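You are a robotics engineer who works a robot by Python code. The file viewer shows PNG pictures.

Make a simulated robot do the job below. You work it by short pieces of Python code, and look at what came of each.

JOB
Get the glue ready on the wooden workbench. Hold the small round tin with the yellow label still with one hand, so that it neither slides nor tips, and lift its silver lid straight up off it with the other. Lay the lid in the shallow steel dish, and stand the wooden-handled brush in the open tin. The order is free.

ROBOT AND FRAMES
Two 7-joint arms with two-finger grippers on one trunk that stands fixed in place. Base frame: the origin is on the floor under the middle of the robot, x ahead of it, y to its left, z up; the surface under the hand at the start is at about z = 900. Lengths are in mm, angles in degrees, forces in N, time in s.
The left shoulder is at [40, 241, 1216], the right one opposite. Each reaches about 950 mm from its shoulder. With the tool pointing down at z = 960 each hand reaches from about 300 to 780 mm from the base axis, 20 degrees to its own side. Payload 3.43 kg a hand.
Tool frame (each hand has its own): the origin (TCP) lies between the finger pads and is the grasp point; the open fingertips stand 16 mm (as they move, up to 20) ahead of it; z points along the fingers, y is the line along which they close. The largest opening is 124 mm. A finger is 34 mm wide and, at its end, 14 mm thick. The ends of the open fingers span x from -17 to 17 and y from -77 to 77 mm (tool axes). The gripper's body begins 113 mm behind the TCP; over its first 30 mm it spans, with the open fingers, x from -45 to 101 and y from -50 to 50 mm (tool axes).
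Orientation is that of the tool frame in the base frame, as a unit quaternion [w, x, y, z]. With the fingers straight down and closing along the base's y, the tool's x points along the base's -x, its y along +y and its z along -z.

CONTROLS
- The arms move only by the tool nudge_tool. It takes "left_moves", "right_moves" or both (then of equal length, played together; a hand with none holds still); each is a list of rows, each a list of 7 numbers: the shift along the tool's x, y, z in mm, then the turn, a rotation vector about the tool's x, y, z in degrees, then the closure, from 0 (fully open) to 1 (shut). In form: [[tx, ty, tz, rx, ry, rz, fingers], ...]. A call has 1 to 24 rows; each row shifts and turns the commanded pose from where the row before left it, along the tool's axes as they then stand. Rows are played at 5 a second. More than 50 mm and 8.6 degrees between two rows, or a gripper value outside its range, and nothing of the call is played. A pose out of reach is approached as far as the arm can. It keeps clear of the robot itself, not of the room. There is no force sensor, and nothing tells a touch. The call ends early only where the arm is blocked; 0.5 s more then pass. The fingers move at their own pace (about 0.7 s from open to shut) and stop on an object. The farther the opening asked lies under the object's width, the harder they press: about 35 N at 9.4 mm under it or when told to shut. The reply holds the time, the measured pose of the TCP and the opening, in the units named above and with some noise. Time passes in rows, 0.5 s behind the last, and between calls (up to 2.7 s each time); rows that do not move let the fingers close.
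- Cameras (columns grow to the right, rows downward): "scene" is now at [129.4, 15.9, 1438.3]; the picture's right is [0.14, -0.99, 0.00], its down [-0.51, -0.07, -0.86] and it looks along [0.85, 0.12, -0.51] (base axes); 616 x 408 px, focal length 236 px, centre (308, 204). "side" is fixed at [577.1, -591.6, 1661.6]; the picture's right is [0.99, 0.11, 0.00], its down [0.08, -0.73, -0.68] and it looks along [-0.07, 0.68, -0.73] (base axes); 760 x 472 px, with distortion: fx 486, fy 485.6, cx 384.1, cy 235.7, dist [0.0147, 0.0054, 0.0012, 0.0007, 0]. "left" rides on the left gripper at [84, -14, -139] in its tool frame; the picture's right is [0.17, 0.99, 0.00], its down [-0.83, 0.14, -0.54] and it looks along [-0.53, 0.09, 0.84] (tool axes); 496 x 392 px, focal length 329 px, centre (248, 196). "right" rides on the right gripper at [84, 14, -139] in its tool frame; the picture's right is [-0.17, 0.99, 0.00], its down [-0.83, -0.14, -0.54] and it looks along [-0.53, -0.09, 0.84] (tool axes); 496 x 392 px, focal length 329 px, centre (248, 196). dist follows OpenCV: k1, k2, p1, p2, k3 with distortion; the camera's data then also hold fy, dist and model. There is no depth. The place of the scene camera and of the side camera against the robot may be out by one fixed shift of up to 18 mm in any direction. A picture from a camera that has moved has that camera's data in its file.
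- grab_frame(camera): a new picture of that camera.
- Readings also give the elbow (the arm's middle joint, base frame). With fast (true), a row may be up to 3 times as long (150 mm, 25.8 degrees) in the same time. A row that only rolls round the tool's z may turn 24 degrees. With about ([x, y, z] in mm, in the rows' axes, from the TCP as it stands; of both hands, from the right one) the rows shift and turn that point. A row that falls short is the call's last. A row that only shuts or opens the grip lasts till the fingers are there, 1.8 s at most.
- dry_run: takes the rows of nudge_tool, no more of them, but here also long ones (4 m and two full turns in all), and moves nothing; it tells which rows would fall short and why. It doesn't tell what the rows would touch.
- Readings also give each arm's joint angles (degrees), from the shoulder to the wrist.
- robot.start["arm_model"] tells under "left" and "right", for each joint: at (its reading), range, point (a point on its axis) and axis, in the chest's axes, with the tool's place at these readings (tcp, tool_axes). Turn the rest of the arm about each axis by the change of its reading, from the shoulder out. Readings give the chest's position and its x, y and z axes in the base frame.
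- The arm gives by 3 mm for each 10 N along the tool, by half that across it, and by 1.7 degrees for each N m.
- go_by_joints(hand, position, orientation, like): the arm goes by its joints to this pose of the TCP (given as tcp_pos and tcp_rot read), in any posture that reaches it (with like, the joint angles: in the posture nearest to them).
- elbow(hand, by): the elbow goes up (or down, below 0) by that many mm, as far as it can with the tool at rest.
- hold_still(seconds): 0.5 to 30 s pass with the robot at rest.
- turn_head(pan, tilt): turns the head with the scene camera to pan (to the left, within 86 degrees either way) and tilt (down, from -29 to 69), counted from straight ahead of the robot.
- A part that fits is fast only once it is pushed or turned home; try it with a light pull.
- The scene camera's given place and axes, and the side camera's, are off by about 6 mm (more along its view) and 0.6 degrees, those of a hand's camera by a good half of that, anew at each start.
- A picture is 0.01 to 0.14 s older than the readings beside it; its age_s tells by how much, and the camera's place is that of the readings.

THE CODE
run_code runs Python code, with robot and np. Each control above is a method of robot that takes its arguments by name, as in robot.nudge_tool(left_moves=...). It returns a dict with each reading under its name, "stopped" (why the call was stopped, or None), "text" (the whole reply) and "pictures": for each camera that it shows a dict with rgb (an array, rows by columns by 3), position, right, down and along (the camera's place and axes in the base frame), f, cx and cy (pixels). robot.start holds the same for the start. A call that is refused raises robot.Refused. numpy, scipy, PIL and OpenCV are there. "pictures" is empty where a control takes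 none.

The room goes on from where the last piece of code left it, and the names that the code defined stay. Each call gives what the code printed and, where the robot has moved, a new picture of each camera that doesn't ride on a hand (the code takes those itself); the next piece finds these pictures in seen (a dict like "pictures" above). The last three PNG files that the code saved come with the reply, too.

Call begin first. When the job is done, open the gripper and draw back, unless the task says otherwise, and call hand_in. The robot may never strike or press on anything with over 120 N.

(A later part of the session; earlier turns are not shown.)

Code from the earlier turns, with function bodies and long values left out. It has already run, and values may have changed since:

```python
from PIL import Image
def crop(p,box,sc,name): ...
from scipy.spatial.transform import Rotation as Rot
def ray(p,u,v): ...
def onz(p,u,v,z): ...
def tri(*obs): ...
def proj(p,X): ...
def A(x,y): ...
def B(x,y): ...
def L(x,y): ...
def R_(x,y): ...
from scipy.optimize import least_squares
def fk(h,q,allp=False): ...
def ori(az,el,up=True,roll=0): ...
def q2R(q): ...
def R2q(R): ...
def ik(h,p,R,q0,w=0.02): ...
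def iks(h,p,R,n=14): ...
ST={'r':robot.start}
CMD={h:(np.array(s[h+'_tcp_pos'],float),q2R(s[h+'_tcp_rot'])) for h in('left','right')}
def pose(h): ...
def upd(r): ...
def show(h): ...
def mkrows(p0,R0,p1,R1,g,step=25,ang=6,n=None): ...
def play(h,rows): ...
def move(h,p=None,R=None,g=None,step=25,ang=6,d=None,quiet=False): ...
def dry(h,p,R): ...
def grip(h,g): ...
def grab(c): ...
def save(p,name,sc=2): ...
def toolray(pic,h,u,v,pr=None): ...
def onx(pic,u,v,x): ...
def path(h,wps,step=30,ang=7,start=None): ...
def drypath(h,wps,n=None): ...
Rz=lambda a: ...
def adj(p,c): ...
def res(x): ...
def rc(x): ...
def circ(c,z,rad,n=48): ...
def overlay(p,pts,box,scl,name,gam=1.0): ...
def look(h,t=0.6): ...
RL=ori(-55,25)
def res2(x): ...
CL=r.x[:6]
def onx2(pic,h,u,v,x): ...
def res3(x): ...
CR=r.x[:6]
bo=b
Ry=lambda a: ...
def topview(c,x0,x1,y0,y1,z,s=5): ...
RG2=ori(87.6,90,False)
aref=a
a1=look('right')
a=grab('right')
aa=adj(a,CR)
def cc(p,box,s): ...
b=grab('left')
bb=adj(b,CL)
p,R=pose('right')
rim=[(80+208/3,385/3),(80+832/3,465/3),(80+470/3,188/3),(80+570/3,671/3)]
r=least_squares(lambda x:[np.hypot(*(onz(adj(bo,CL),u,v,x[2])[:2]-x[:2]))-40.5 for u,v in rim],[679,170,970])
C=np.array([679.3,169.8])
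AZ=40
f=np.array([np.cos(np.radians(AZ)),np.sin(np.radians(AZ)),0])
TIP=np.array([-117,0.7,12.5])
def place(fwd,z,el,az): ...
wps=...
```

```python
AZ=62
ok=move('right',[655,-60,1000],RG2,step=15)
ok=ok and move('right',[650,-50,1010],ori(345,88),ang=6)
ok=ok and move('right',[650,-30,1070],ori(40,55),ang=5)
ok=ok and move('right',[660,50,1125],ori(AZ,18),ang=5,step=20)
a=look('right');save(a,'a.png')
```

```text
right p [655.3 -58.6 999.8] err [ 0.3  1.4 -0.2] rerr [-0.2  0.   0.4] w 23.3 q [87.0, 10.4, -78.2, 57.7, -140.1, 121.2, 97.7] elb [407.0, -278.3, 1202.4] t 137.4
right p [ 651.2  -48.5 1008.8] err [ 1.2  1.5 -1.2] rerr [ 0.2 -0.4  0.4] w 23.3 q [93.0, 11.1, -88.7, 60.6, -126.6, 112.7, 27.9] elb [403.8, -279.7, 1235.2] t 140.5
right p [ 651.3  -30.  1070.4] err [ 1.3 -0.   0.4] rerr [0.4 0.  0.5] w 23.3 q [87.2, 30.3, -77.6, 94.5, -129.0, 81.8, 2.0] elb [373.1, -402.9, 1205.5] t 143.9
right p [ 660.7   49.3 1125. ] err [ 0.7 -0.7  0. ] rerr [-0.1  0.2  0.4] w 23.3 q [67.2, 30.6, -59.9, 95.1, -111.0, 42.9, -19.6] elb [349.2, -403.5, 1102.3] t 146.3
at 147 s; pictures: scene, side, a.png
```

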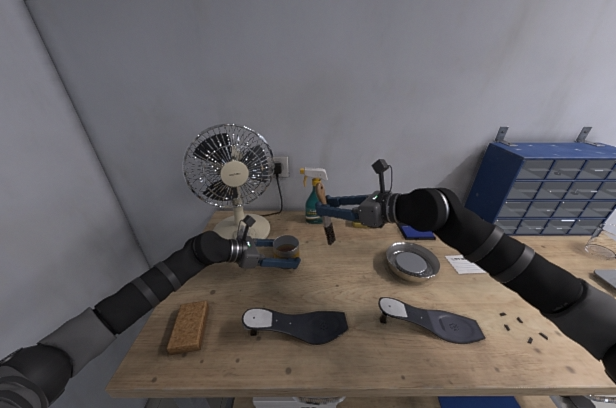

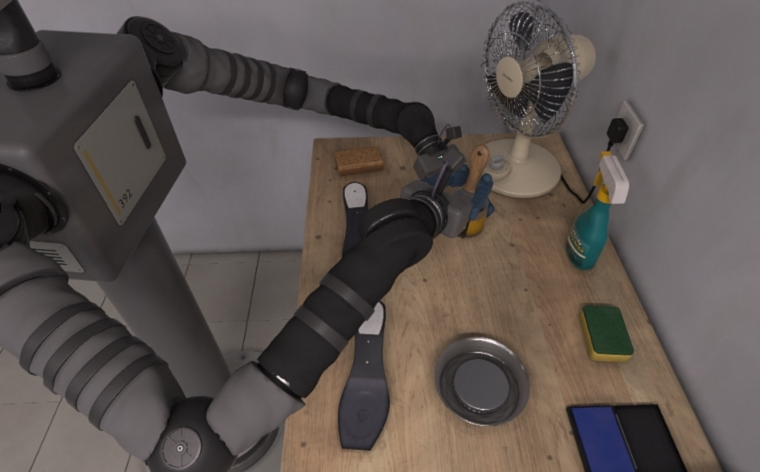

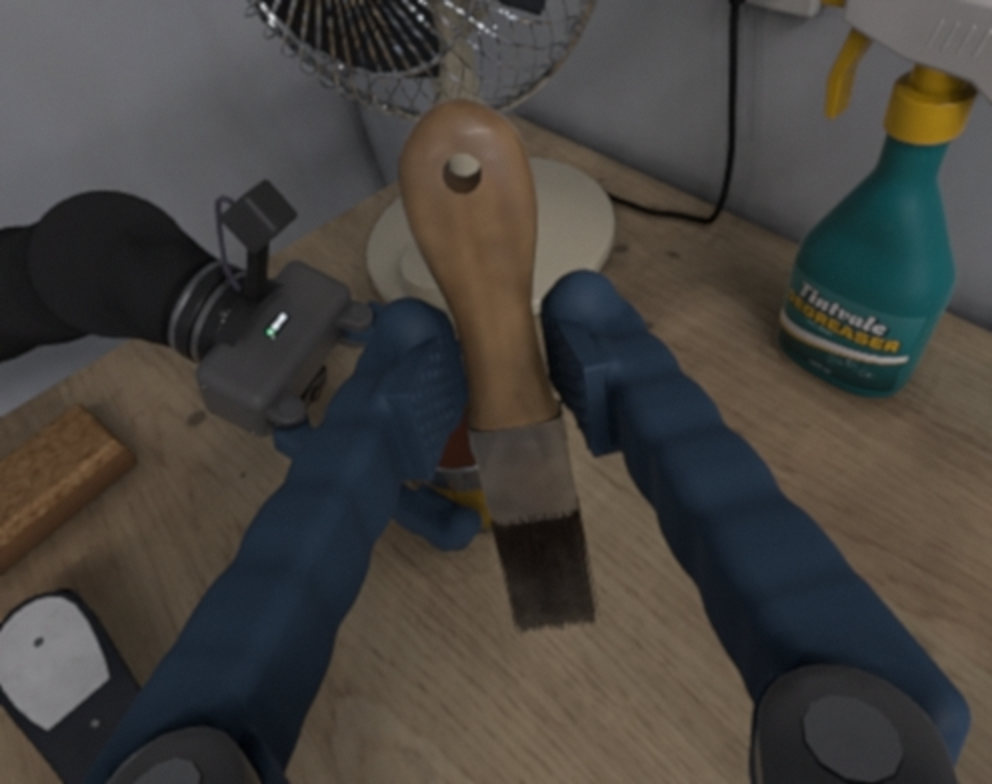

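```python
p_,R_2=place(0,1005,13,AZ);move('right',p_,R_2,step=15,ang=3)
p_,R_2=place(0,980,13,AZ);move('right',p_,R_2,step=8)
def brushpts():
    p,R=pose('right');return np.array([p+R@[x,y,z] for x in(-117,-100,-80,-60) for y in(-13,14.5) for z in(7,18)])
a=look('right');b=grab('left')
overlay(adj(a,CR),[brushpts(),circ(C,969,40.5)],(0,0,496,392),2,'a.png',0.8)
overlay(adj(b,CL),[brushpts(),circ(C,969,40.5)],(0,0,496,392),2,'b.png',0.7)
c=grab('scene');crop(c,(220,150,380,290),6,'c.png')
```

```text
right p [ 686.4  181.2 1122.6] err [ 1.1 -1.4  0.8] rerr [-0.2  0.1  0.2] w 23.3 q [67.7, 11.8, -61.9, 80.0, -119.4, 35.4, -15.1] elb [380.6, -288.1, 1092.1] t 149.3
right p [ 686.1  182.8 1095.8] err [ 0.8  0.2 -1. ] rerr [-0.1  0.1  0.2] w 23.3 q [65.4, 11.6, -62.4, 79.4, -118.8, 33.3, -16.7] elb [375.3, -289.4, 1076.6] t 150.6
at 151 s; pictures: scene, side, a.png, b.png, c.png
```

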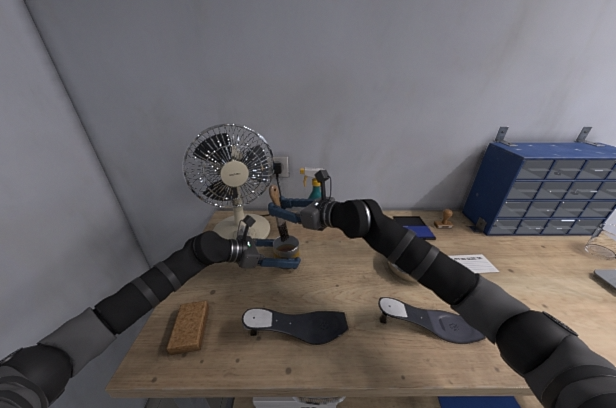

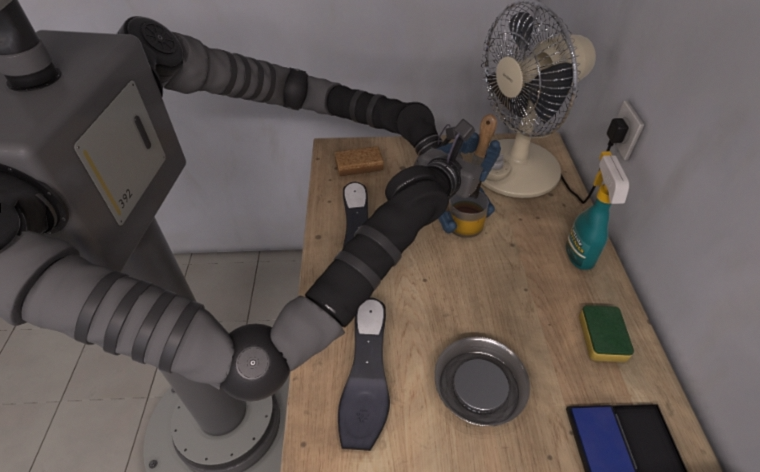

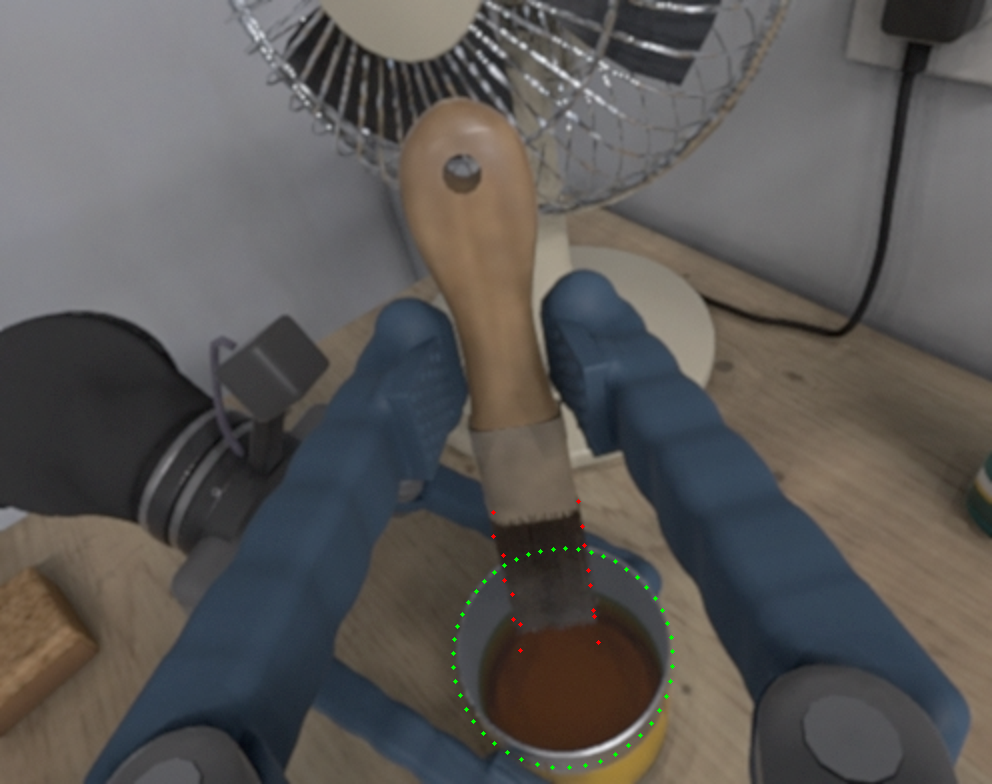

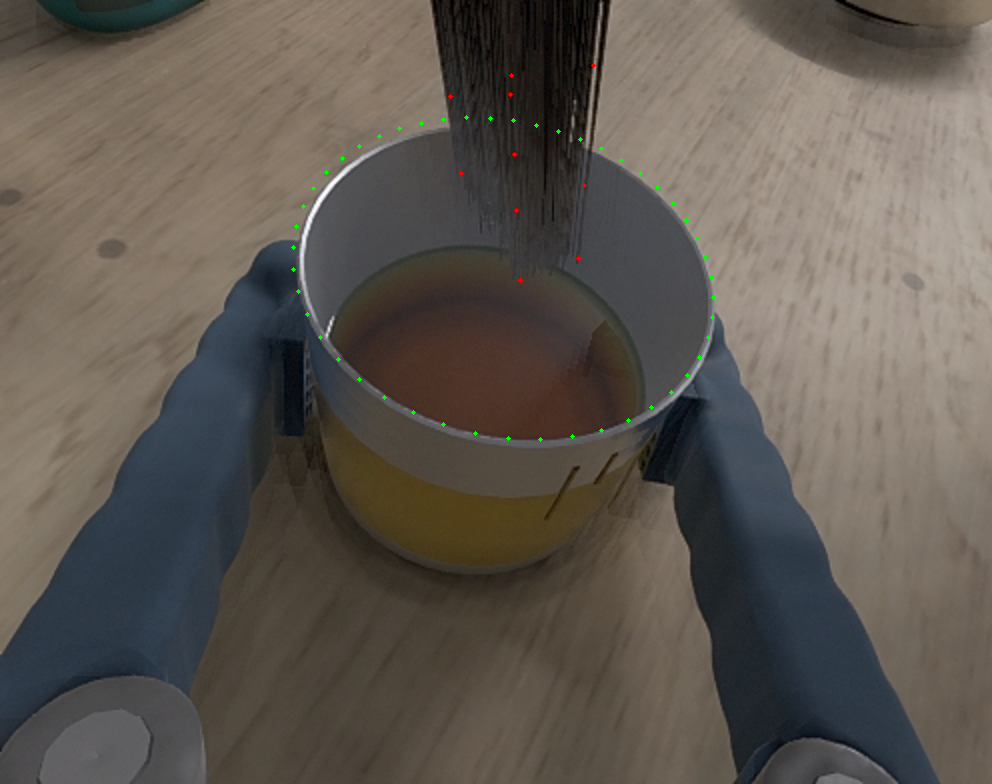

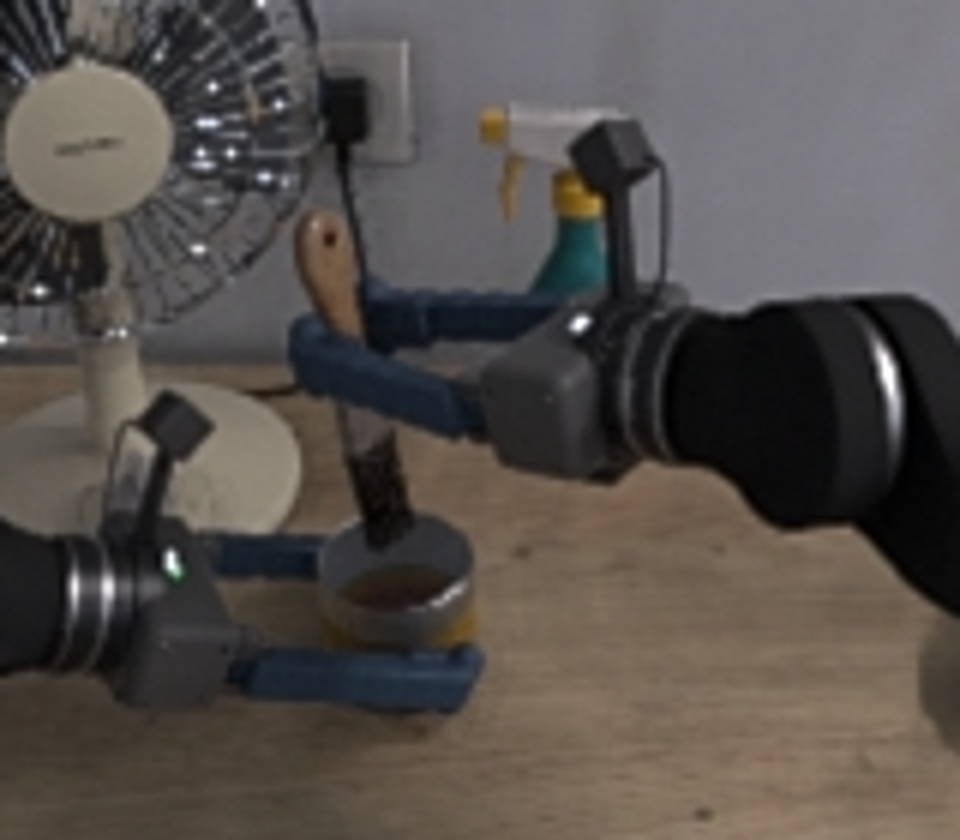

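```python
def err():
    pr,Rr_=pose('right');return pr-CMD['right'][0],Rot.from_matrix(CMD['right'][1].T@Rr_).as_rotvec(degrees=True),pr+Rr_@TIP
for fw_,z in [(3,960),(5,945),(6,939),(7,934),(8,929),(9,924),(10,919),(10,915)]:
    p_,R_2=place(fw_,z,13,AZ);move('right',p_,R_2,step=5,quiet=True);upd(robot.hold_still(seconds=0.5))
    e=err();print(z,*e,ST['r']['right_gripper_width'],ST['r']['right_elbow'])
    if e[0][2]>1.8 or abs(ST['r']['right_gripper_width']-23.3)>0.4:break
a=grab('right');b=grab('left')
overlay(adj(a,CR),[brushpts(),circ(C,969,40.5)],(0,0,496,392),2,'a.png',0.8)
overlay(adj(b,CL),[brushpts(),circ(C,969,40.5)],(0,0,496,392),2,'b.png',0.7)
c=grab('scene');crop(c,(220,150,380,290),6,'c.png')
```

```text
960 [3.  0.6 0.5] [-0.2  0.1  0.2] [683.4 173.4 960.5] 23.3 [374.0, -283.0, 1069.1]
945 [ 1.8  1.9 -0.1] [-0.2  0.1  0.2] [683.2 176.4 944.9] 23.3 [370.3, -279.8, 1062.8]
939 [1.7 1.9 0.4] [-0.2  0.1  0.2] [683.5 177.3 939.4] 23.3 [370.4, -277.0, 1056.2]
934 [ 1.6  1.5 -0.6] [-0.2  0.1  0.2] [683.9 177.8 933.4] 23.3 [368.5, -278.0, 1056.6]
929 [ 1.8 -1.3 -1.5] [-0.2  0.1  0.2] [684.6 175.9 927.5] 23.3 [368.8, -275.4, 1053.6]
924 [ 1.3  1.7 -1.4] [-0.2  0.1  0.2] [684.5 179.8 922.6] 23.3 [370.7, -273.9, 1049.4]
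919 [2.3 1.3 0.1] [-0.2  0.1  0.2] [686.  180.2 919.1] 23.3 [366.4, -272.1, 1050.5]
915 [0.9 0.4 0.2] [-0.   0.2  0.2] [684.6 179.5 915.1] 23.3 [364.6, -273.0, 1048.9]
at 163 s; pictures: scene, side, a.png, b.png, c.png
```

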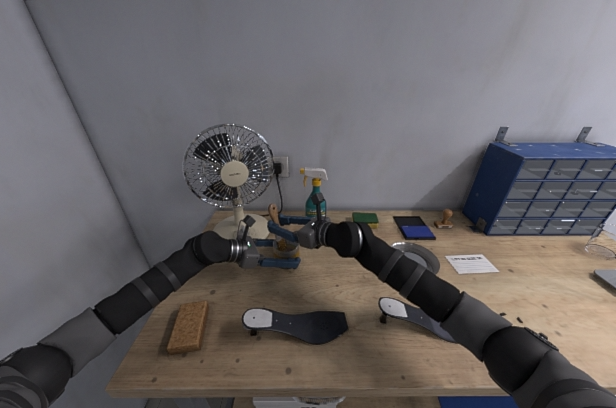

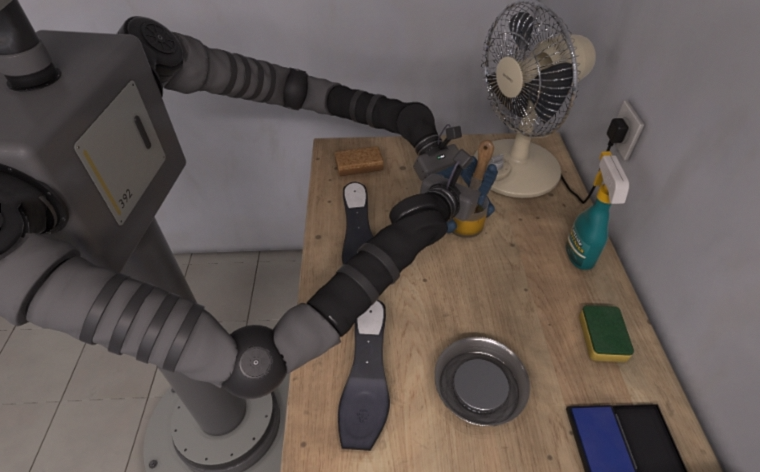

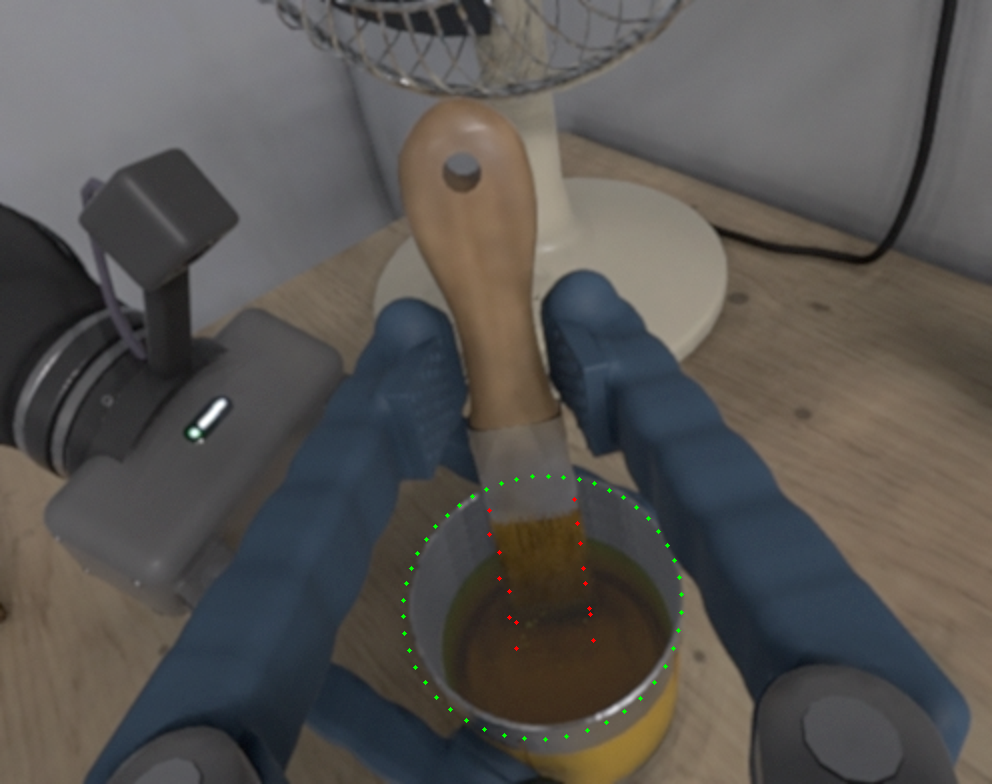

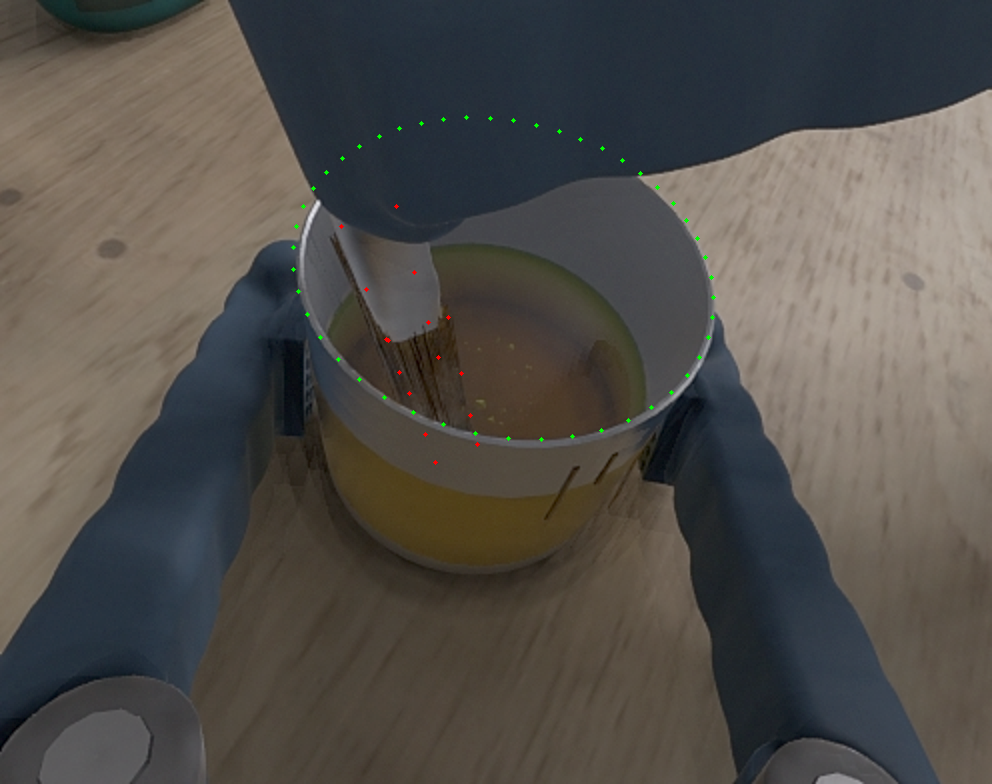

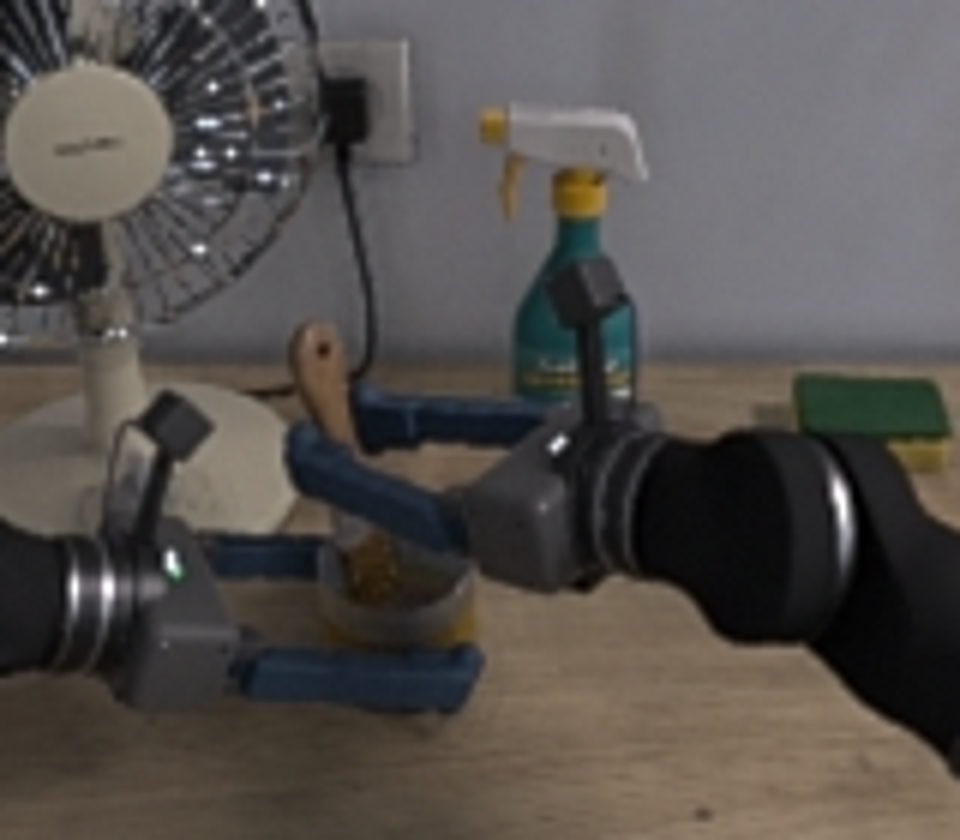

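```python
for fw_,z in [(11,911),(12,908),(12.5,906),(12.5,904),(12.5,902.5),(12.5,901)]:
    p_,R_2=place(fw_,z,13,AZ);move('right',p_,R_2,step=5,quiet=True);upd(robot.hold_still(seconds=0.5))
    e=err();print(z,*e,ST['r']['right_gripper_width'],pose('left')[0])
    if e[0][2]>1.3 or abs(ST['r']['right_gripper_width']-23.3)>0.3:break
a=grab('right');b=grab('left')
overlay(adj(a,CR),[brushpts()],(160,30,380,392),3,'a.png',0.8)
overlay(adj(b,CL),[brushpts()],(110,60,390,300),4,'b.png',0.7)
```

```text
911 [ 1.9 -0.2 -0.7] [-0.2  0.1  0.2] [686.1 179.6 910.3] 23.3 [682.1 167.1 928.6]
908 [ 0.4  1.5 -0.4] [-0.2  0.1  0.2] [685.1 182.2 907.6] 23.3 [682.1 167.1 928.6]
906 [ 0.1 -0.7 -1. ] [-0.2  0.1  0.2] [685.  180.5 905. ] 23.3 [682.1 167.1 928.6]
904 [ 0.2 -0.8 -0.9] [-0.2  0.1  0.2] [685.1 180.4 903.1] 23.3 [682.1 167.1 928.6]
902.5 [0.6 0.1 0.3] [-0.1  0.2  0.2] [685.7 181.6 902.7] 23.3 [682.1 167.1 928.6]
901 [1.  0.1 2.1] [0.  0.3 0.2] [686.1 181.8 903. ] 23.3 [682.1 167.1 928.6]
at 170 s; pictures: scene, side, a.png, b.png
```

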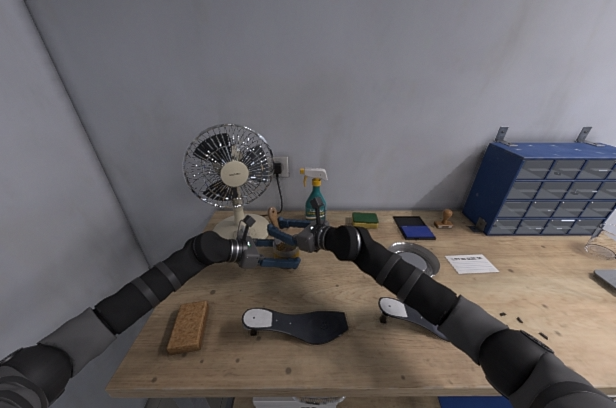

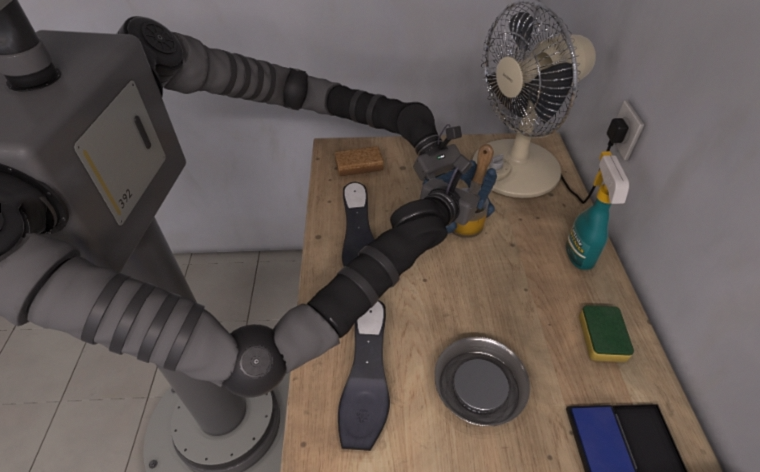

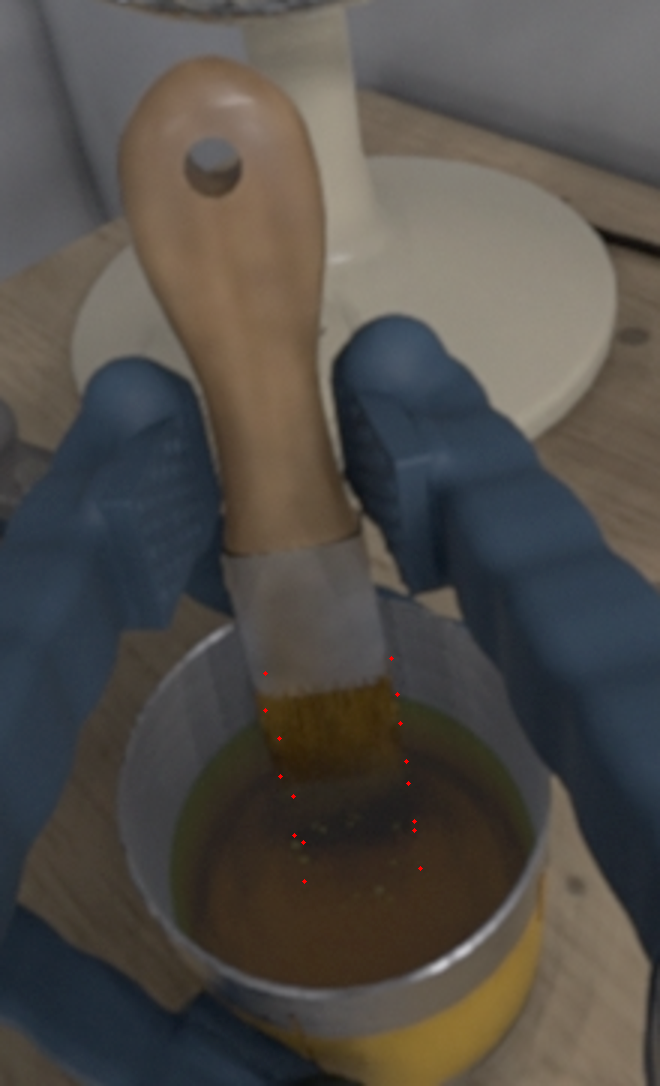

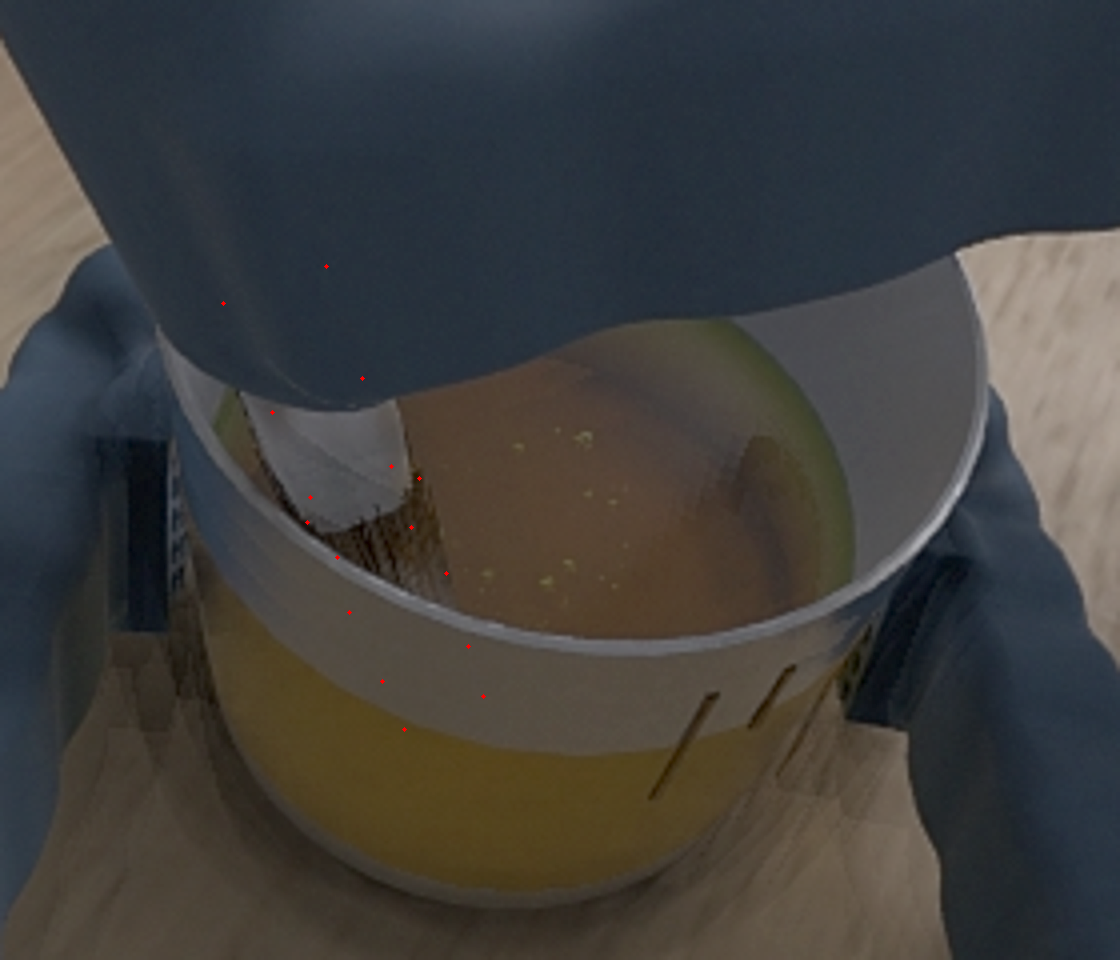

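```python
move('right',d=[0,0,2.0])
for w in (22,26,32,44):grip('right',1-w/124)
a=look('right',1.5);b=grab('left')
crop(a,(130,20,380,392),3,'a.png');crop(b,(110,60,390,300),4,'b.png')
c=grab('scene');crop(c,(240,180,340,280),9,'c.png')
```

```text
right p [ 692.1  194.  1019.9] err [0.9 0.3 0.1] rerr [-0.   0.2  0.2] w 23.3 q [59.8, 8.7, -63.8, 72.3, -111.1, 26.4, -27.5] elb [362.7, -267.9, 1044.1] t 170.1
right p [ 692.   193.9 1020. ] err [0.8 0.2 0.2] rerr [-0.1  0.1  0.2] w 23.3 q [59.8, 8.7, -63.9, 72.3, -111.2, 26.4, -27.4] elb [362.7, -267.9, 1044.1] t 170.7
right p [ 691.8  193.9 1020. ] err [0.6 0.2 0.2] rerr [-0.1  0.1  0.2] w 26.2 q [59.8, 8.8, -63.9, 72.4, -111.3, 26.4, -27.3] elb [362.7, -267.9, 1044.1] t 171.6
right p [ 691.7  195.5 1020.1] err [0.5 1.8 0.3] rerr [-0.1  0.1  0.1] w 31.7 q [59.8, 8.8, -63.9, 72.4, -111.4, 26.4, -27.2] elb [362.7, -267.9, 1044.1] t 172.6
right p [ 692.2  195.5 1020.1] err [1.  1.8 0.3] rerr [-0.1  0.1  0.1] w 43.9 q [59.9, 8.7, -63.9, 72.3, -111.2, 26.4, -27.4] elb [363.9, -269.5, 1045.4] t 173.6
at 175 s; pictures: scene, side, a.png, b.png, c.png
```

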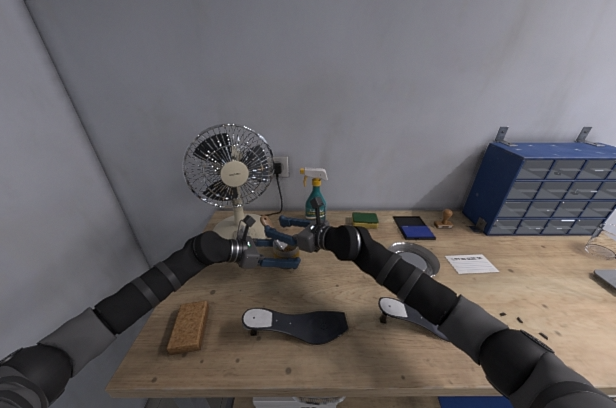

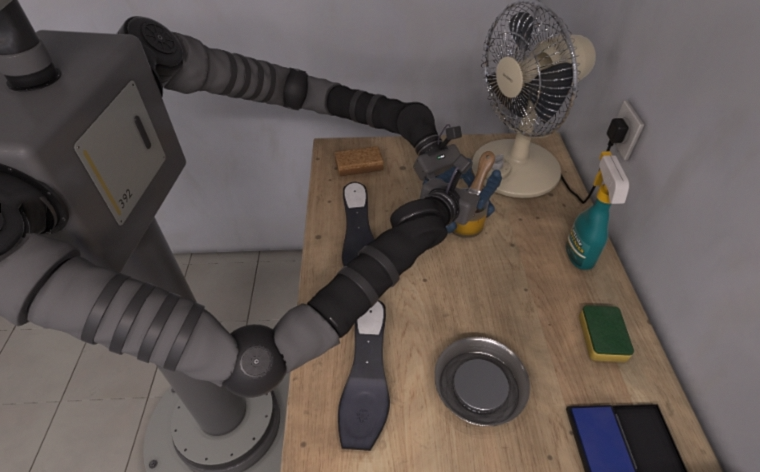

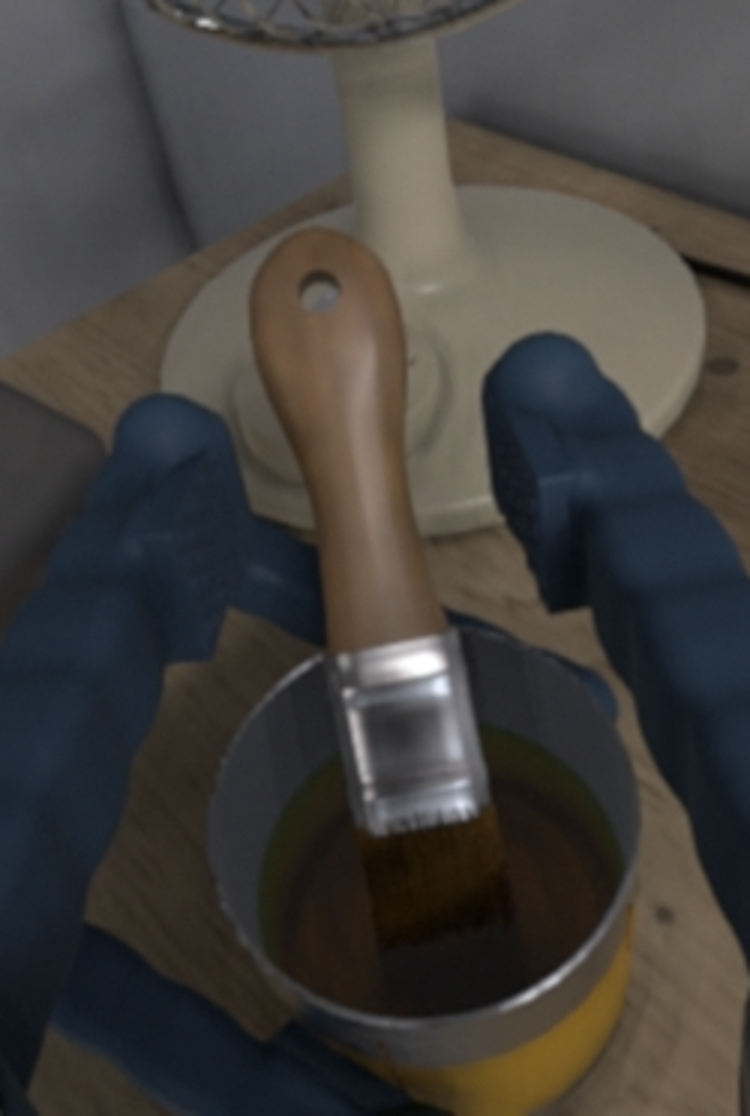

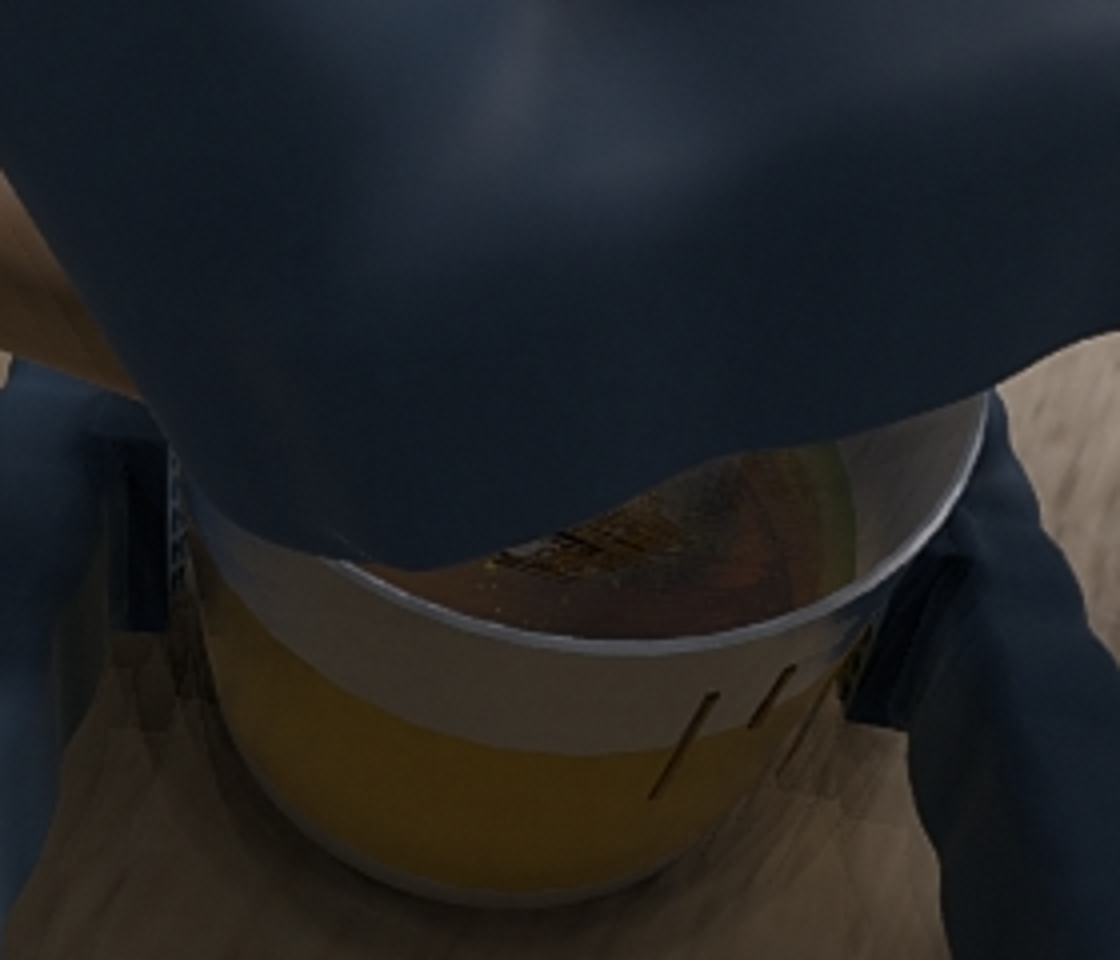

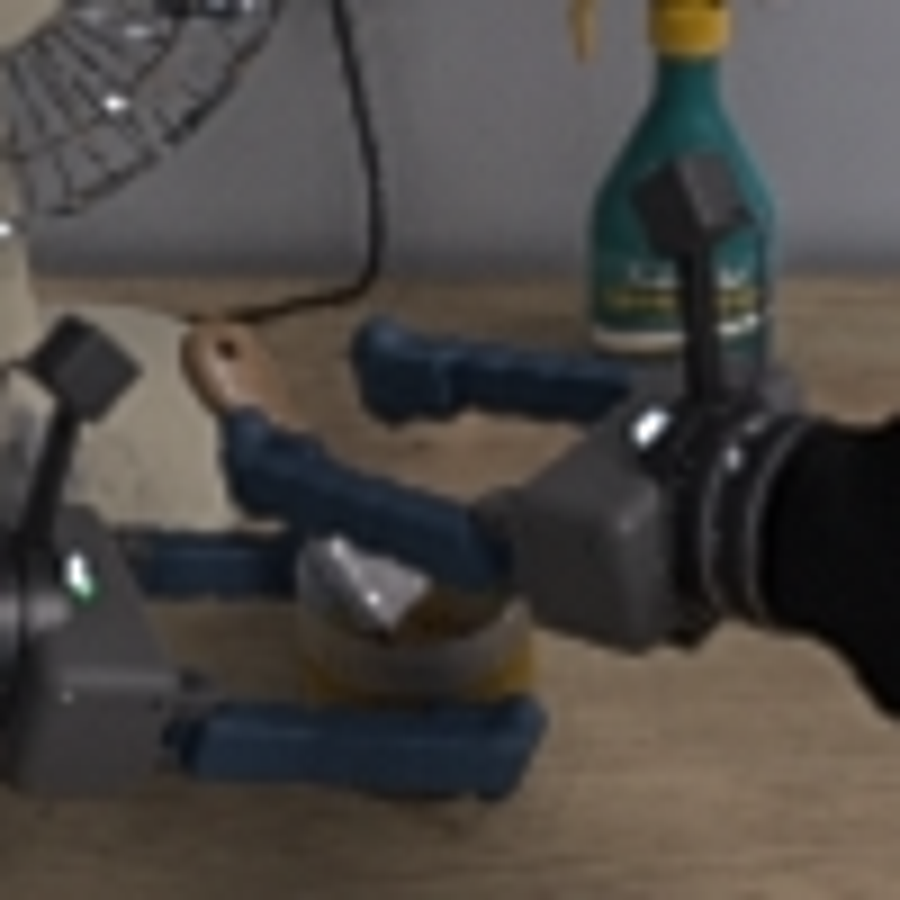

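```python
a_prev=a
f=np.array([np.cos(np.radians(AZ)),np.sin(np.radians(AZ)),0])
move('right',d=-70*f+[0,0,20],step=10)
a=look('right',3);b=grab('left')
save(a,'a.png');save(b,'b.png')
c=grab('scene');crop(c,(240,190,330,280),10,'c.png');d=grab('side')
```

```text
right p [ 659.8  133.5 1040.4] err [1.5 1.7 0.6] rerr [-0.2  0.2  0.1] w 43.9 q [57.4, 19.7, -61.9, 88.2, -119.2, 30.2, -18.0] elb [345.2, -338.0, 1036.4] t 177.2
at 180 s; pictures: scene, side, a.png, b.png, c.png
```

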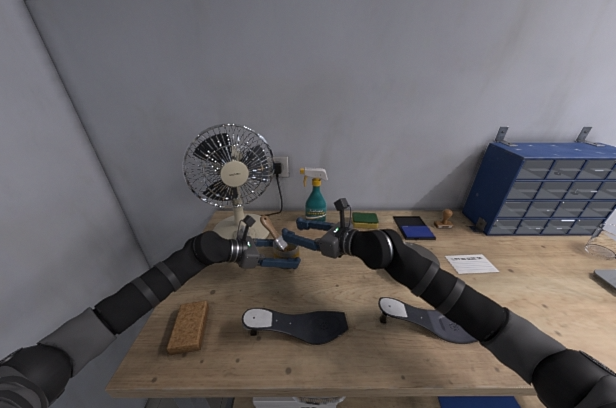

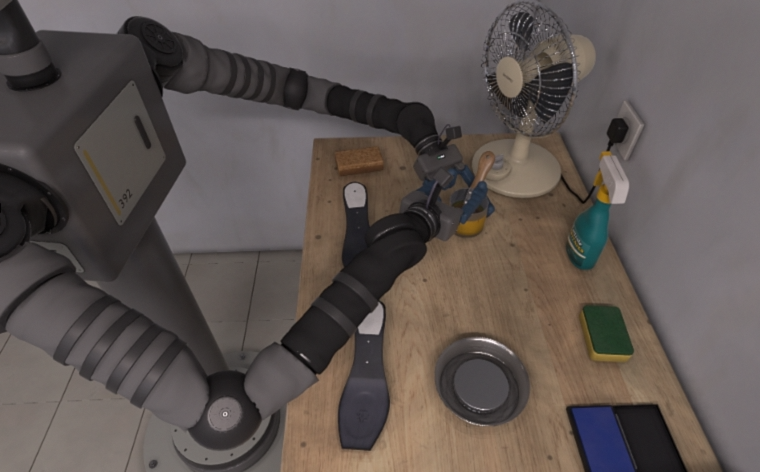

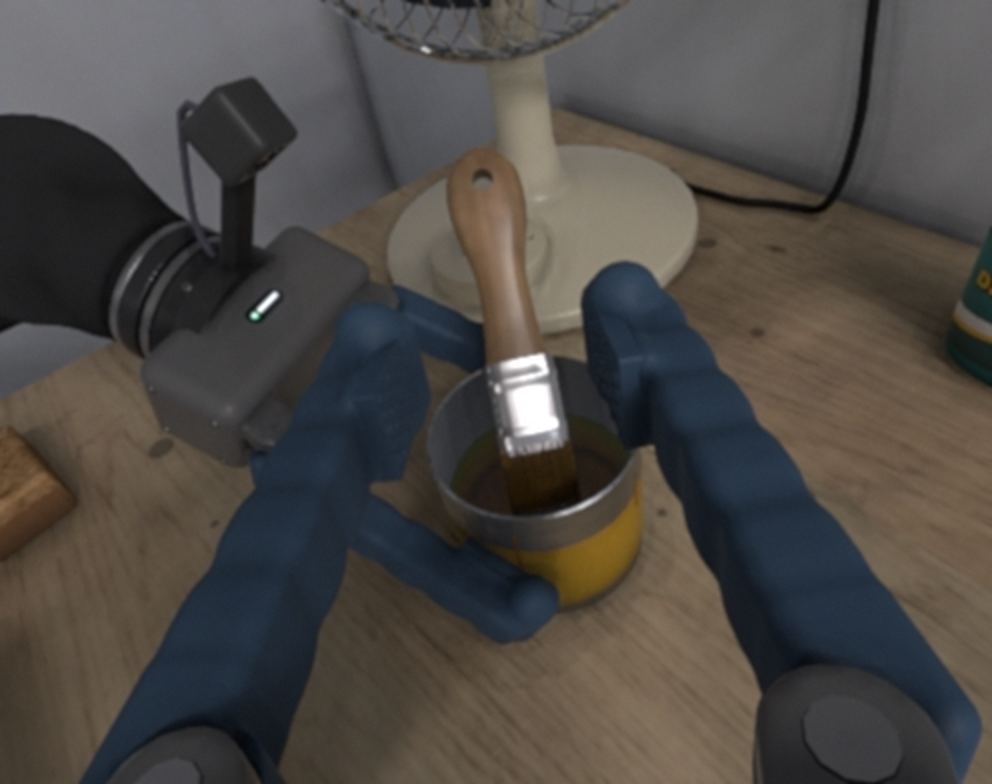

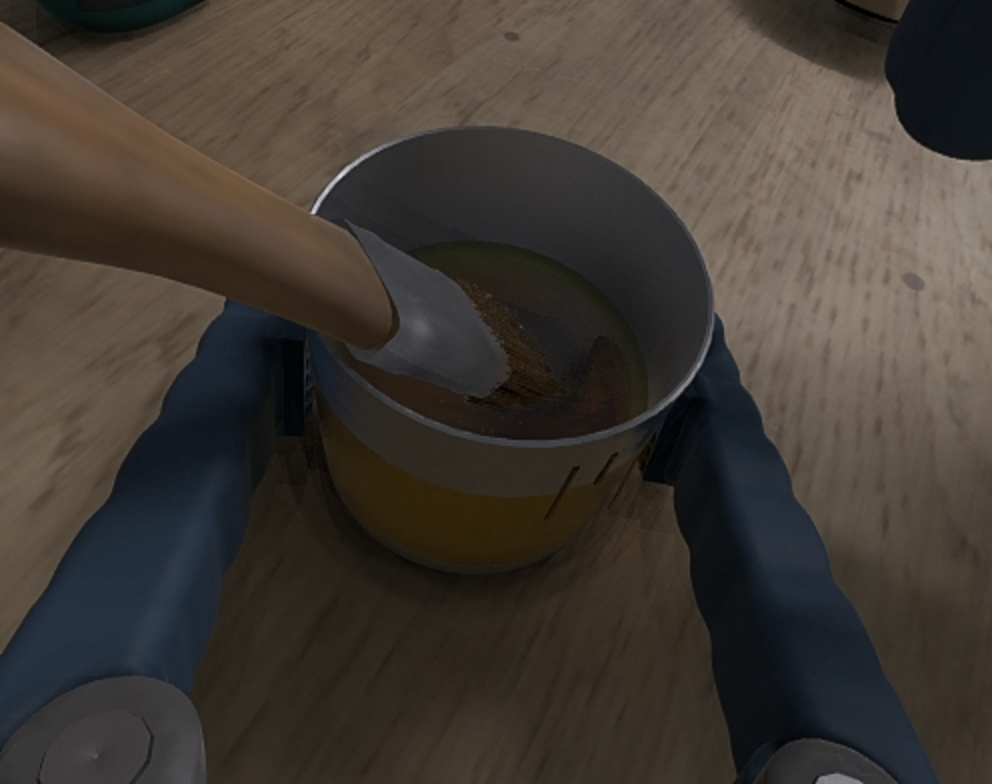

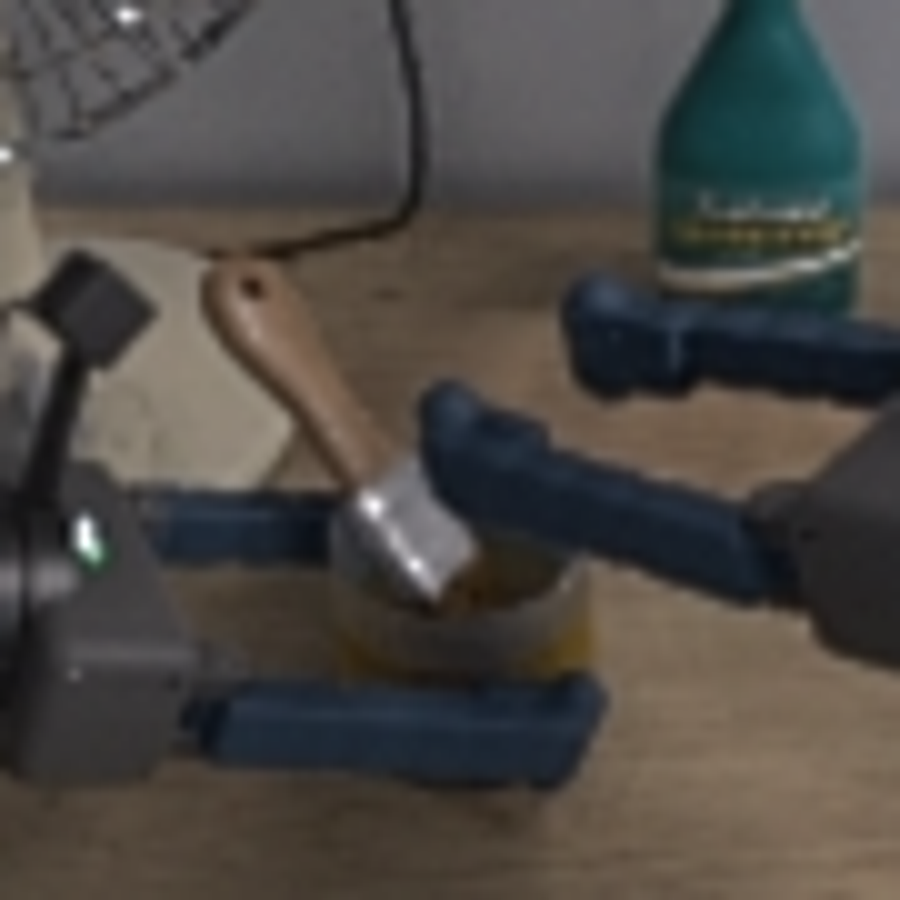

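```python
A1=adj(a_prev,CR);A2=adj(a,CR);B2=adj(b,CL)
H,e=tri((A1,130+321/3,20+290/3),(A2,483/2,179/2),(c,240+252/10,190+287/10));print('hole',H,e)
H2,e=tri((A1,130+321/3,20+290/3),(A2,483/2,179/2));print('hole',H2,e)
F1,e=tri((A1,130+330/3,20+657/3),(A2,487/2,367/2),(B2,397/2,322/2));print('fer top corner',F1,e)
F2,e=tri((A1,130+457/3,20+628/3),(A2,546/2,353/2),(B2,345/2,220/2));print('fer top corner2',F2,e)
F3,e=tri((A1,130+365/3,20+828/3),(A2,502/2,457/2),(B2,505/2,372/2));print('fer low corner',F3,e)
F=(F1+F2)/2
for v in (H2-F,F1-F3):print(np.degrees(np.arccos(v[2]/np.linalg.norm(v))),np.linalg.norm(v))
v=(H2-F)/np.linalg.norm(H2-F);print('tip(top face)',F-92*v)
```

```text
hole [ 707.7  234.8 1032. ] [3.2, 3.0, 6.1]
hole [ 710.1  237.8 1033.3] [0.5, 0.5]
fer top corner [679.9 202.5 977.8] [0.4, 0.9, 1.2]
fer top corner2 [702.5 192.7 978.1] [1.8, 0.8, 2.3]
fer low corner [669.6 180.9 950.9] [1.0, 0.3, 1.2]
38.73340727111351 70.9837728264935
41.597900129783554 35.96297738602277
tip(top face) [666.8 145.5 906.1]
at 180 s; pictures: none, as the robot has not moved
```

```python
move('right',d=-60*f+[0,0,40],step=15)
move('right',[520,-120,1150],ori(40,40),g=0,step=25,ang=4)
pl,_=pose('left')
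move('left',[CMD['left'][0][0],CMD['left'][0][1],pl[2]-0.3])
for w in (76,82,92,108):grip('left',1-w/124)
b=look('left');save(b,'a.png')
move('left',d=-40*RL[:,2],step=8)
move('left',d=-75*RL[:,2],step=12)
b=look('left');save(b,'b.png')
```

```text
right p [ 629.2   79.5 1079.1] err [-1.   0.6 -0.7] rerr [-0.1  0.1  0.1] w 43.9 q [57.5, 28.7, -58.8, 100.2, -121.0, 35.1, -13.2] elb [331.4, -395.8, 1052.4] t 181.8
right p [ 519.2 -119.  1149. ] err [-0.8  1.  -1. ] rerr [-0.3  0.   0.3] w 123.7 q [76.3, 55.1, -56.2, 131.0, -133.4, 83.5, 11.1] elb [264.7, -526.7, 1179.6] t 184.3
left p [682.1 167.1 928.6] err [ 0.7 -0.4  0.3] rerr [-0.   0.   0.1] w 79.0 q [41.8, 43.3, -43.8, 85.6, -94.5, 47.1, -58.9] elb [241.8, 475.2, 1018.3] t 184.7
left p [682.  167.1 928.6] err [ 0.6 -0.4  0.3] rerr [-0.   0.   0.1] w 79.0 q [41.8, 43.3, -43.8, 85.6, -94.5, 47.1, -58.8] elb [241.8, 475.2, 1018.3] t 185.5
left p [682.  167.1 928.5] err [ 0.6 -0.4  0.2] rerr [-0.   0.   0.1] w 81.5 q [41.8, 43.3, -43.8, 85.6, -94.6, 47.1, -58.8] elb [241.8, 475.2, 1018.3] t 186.4
left p [682.  167.1 928.6] err [ 0.6 -0.4  0.3] rerr [-0.   0.   0.1] w 91.4 q [41.8, 43.3, -43.8, 85.6, -94.6, 47.1, -58.8] elb [241.8, 475.2, 1018.3] t 187.4
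left p [682.  167.1 928.6] err [ 0.6 -0.4  0.3] rerr [-0.   0.   0.1] w 107.5 q [41.8, 43.3, -43.8, 85.6, -94.6, 47.1, -58.8] elb [241.8, 475.2, 1018.3] t 188.4
left p [659.1 197.1 945.6] err [-1.5 -0.1  0.4] rerr [-0.   0.   0.1] w 107.5 q [39.5, 48.7, -41.5, 90.4, -92.1, 47.9, -58.9] elb [221.8, 504.5, 1031.2] t 190.7
left p [621.5 252.6 977.5] err [-0.1 -0.3  0.6] rerr [-0.   0.   0.1] w 107.5 q [34.7, 58.5, -35.8, 96.8, -84.9, 50.2, -61.9] elb [177.4, 545.6, 1060.9] t 192.5
at 193 s; pictures: scene, side, a.png, b.png
```

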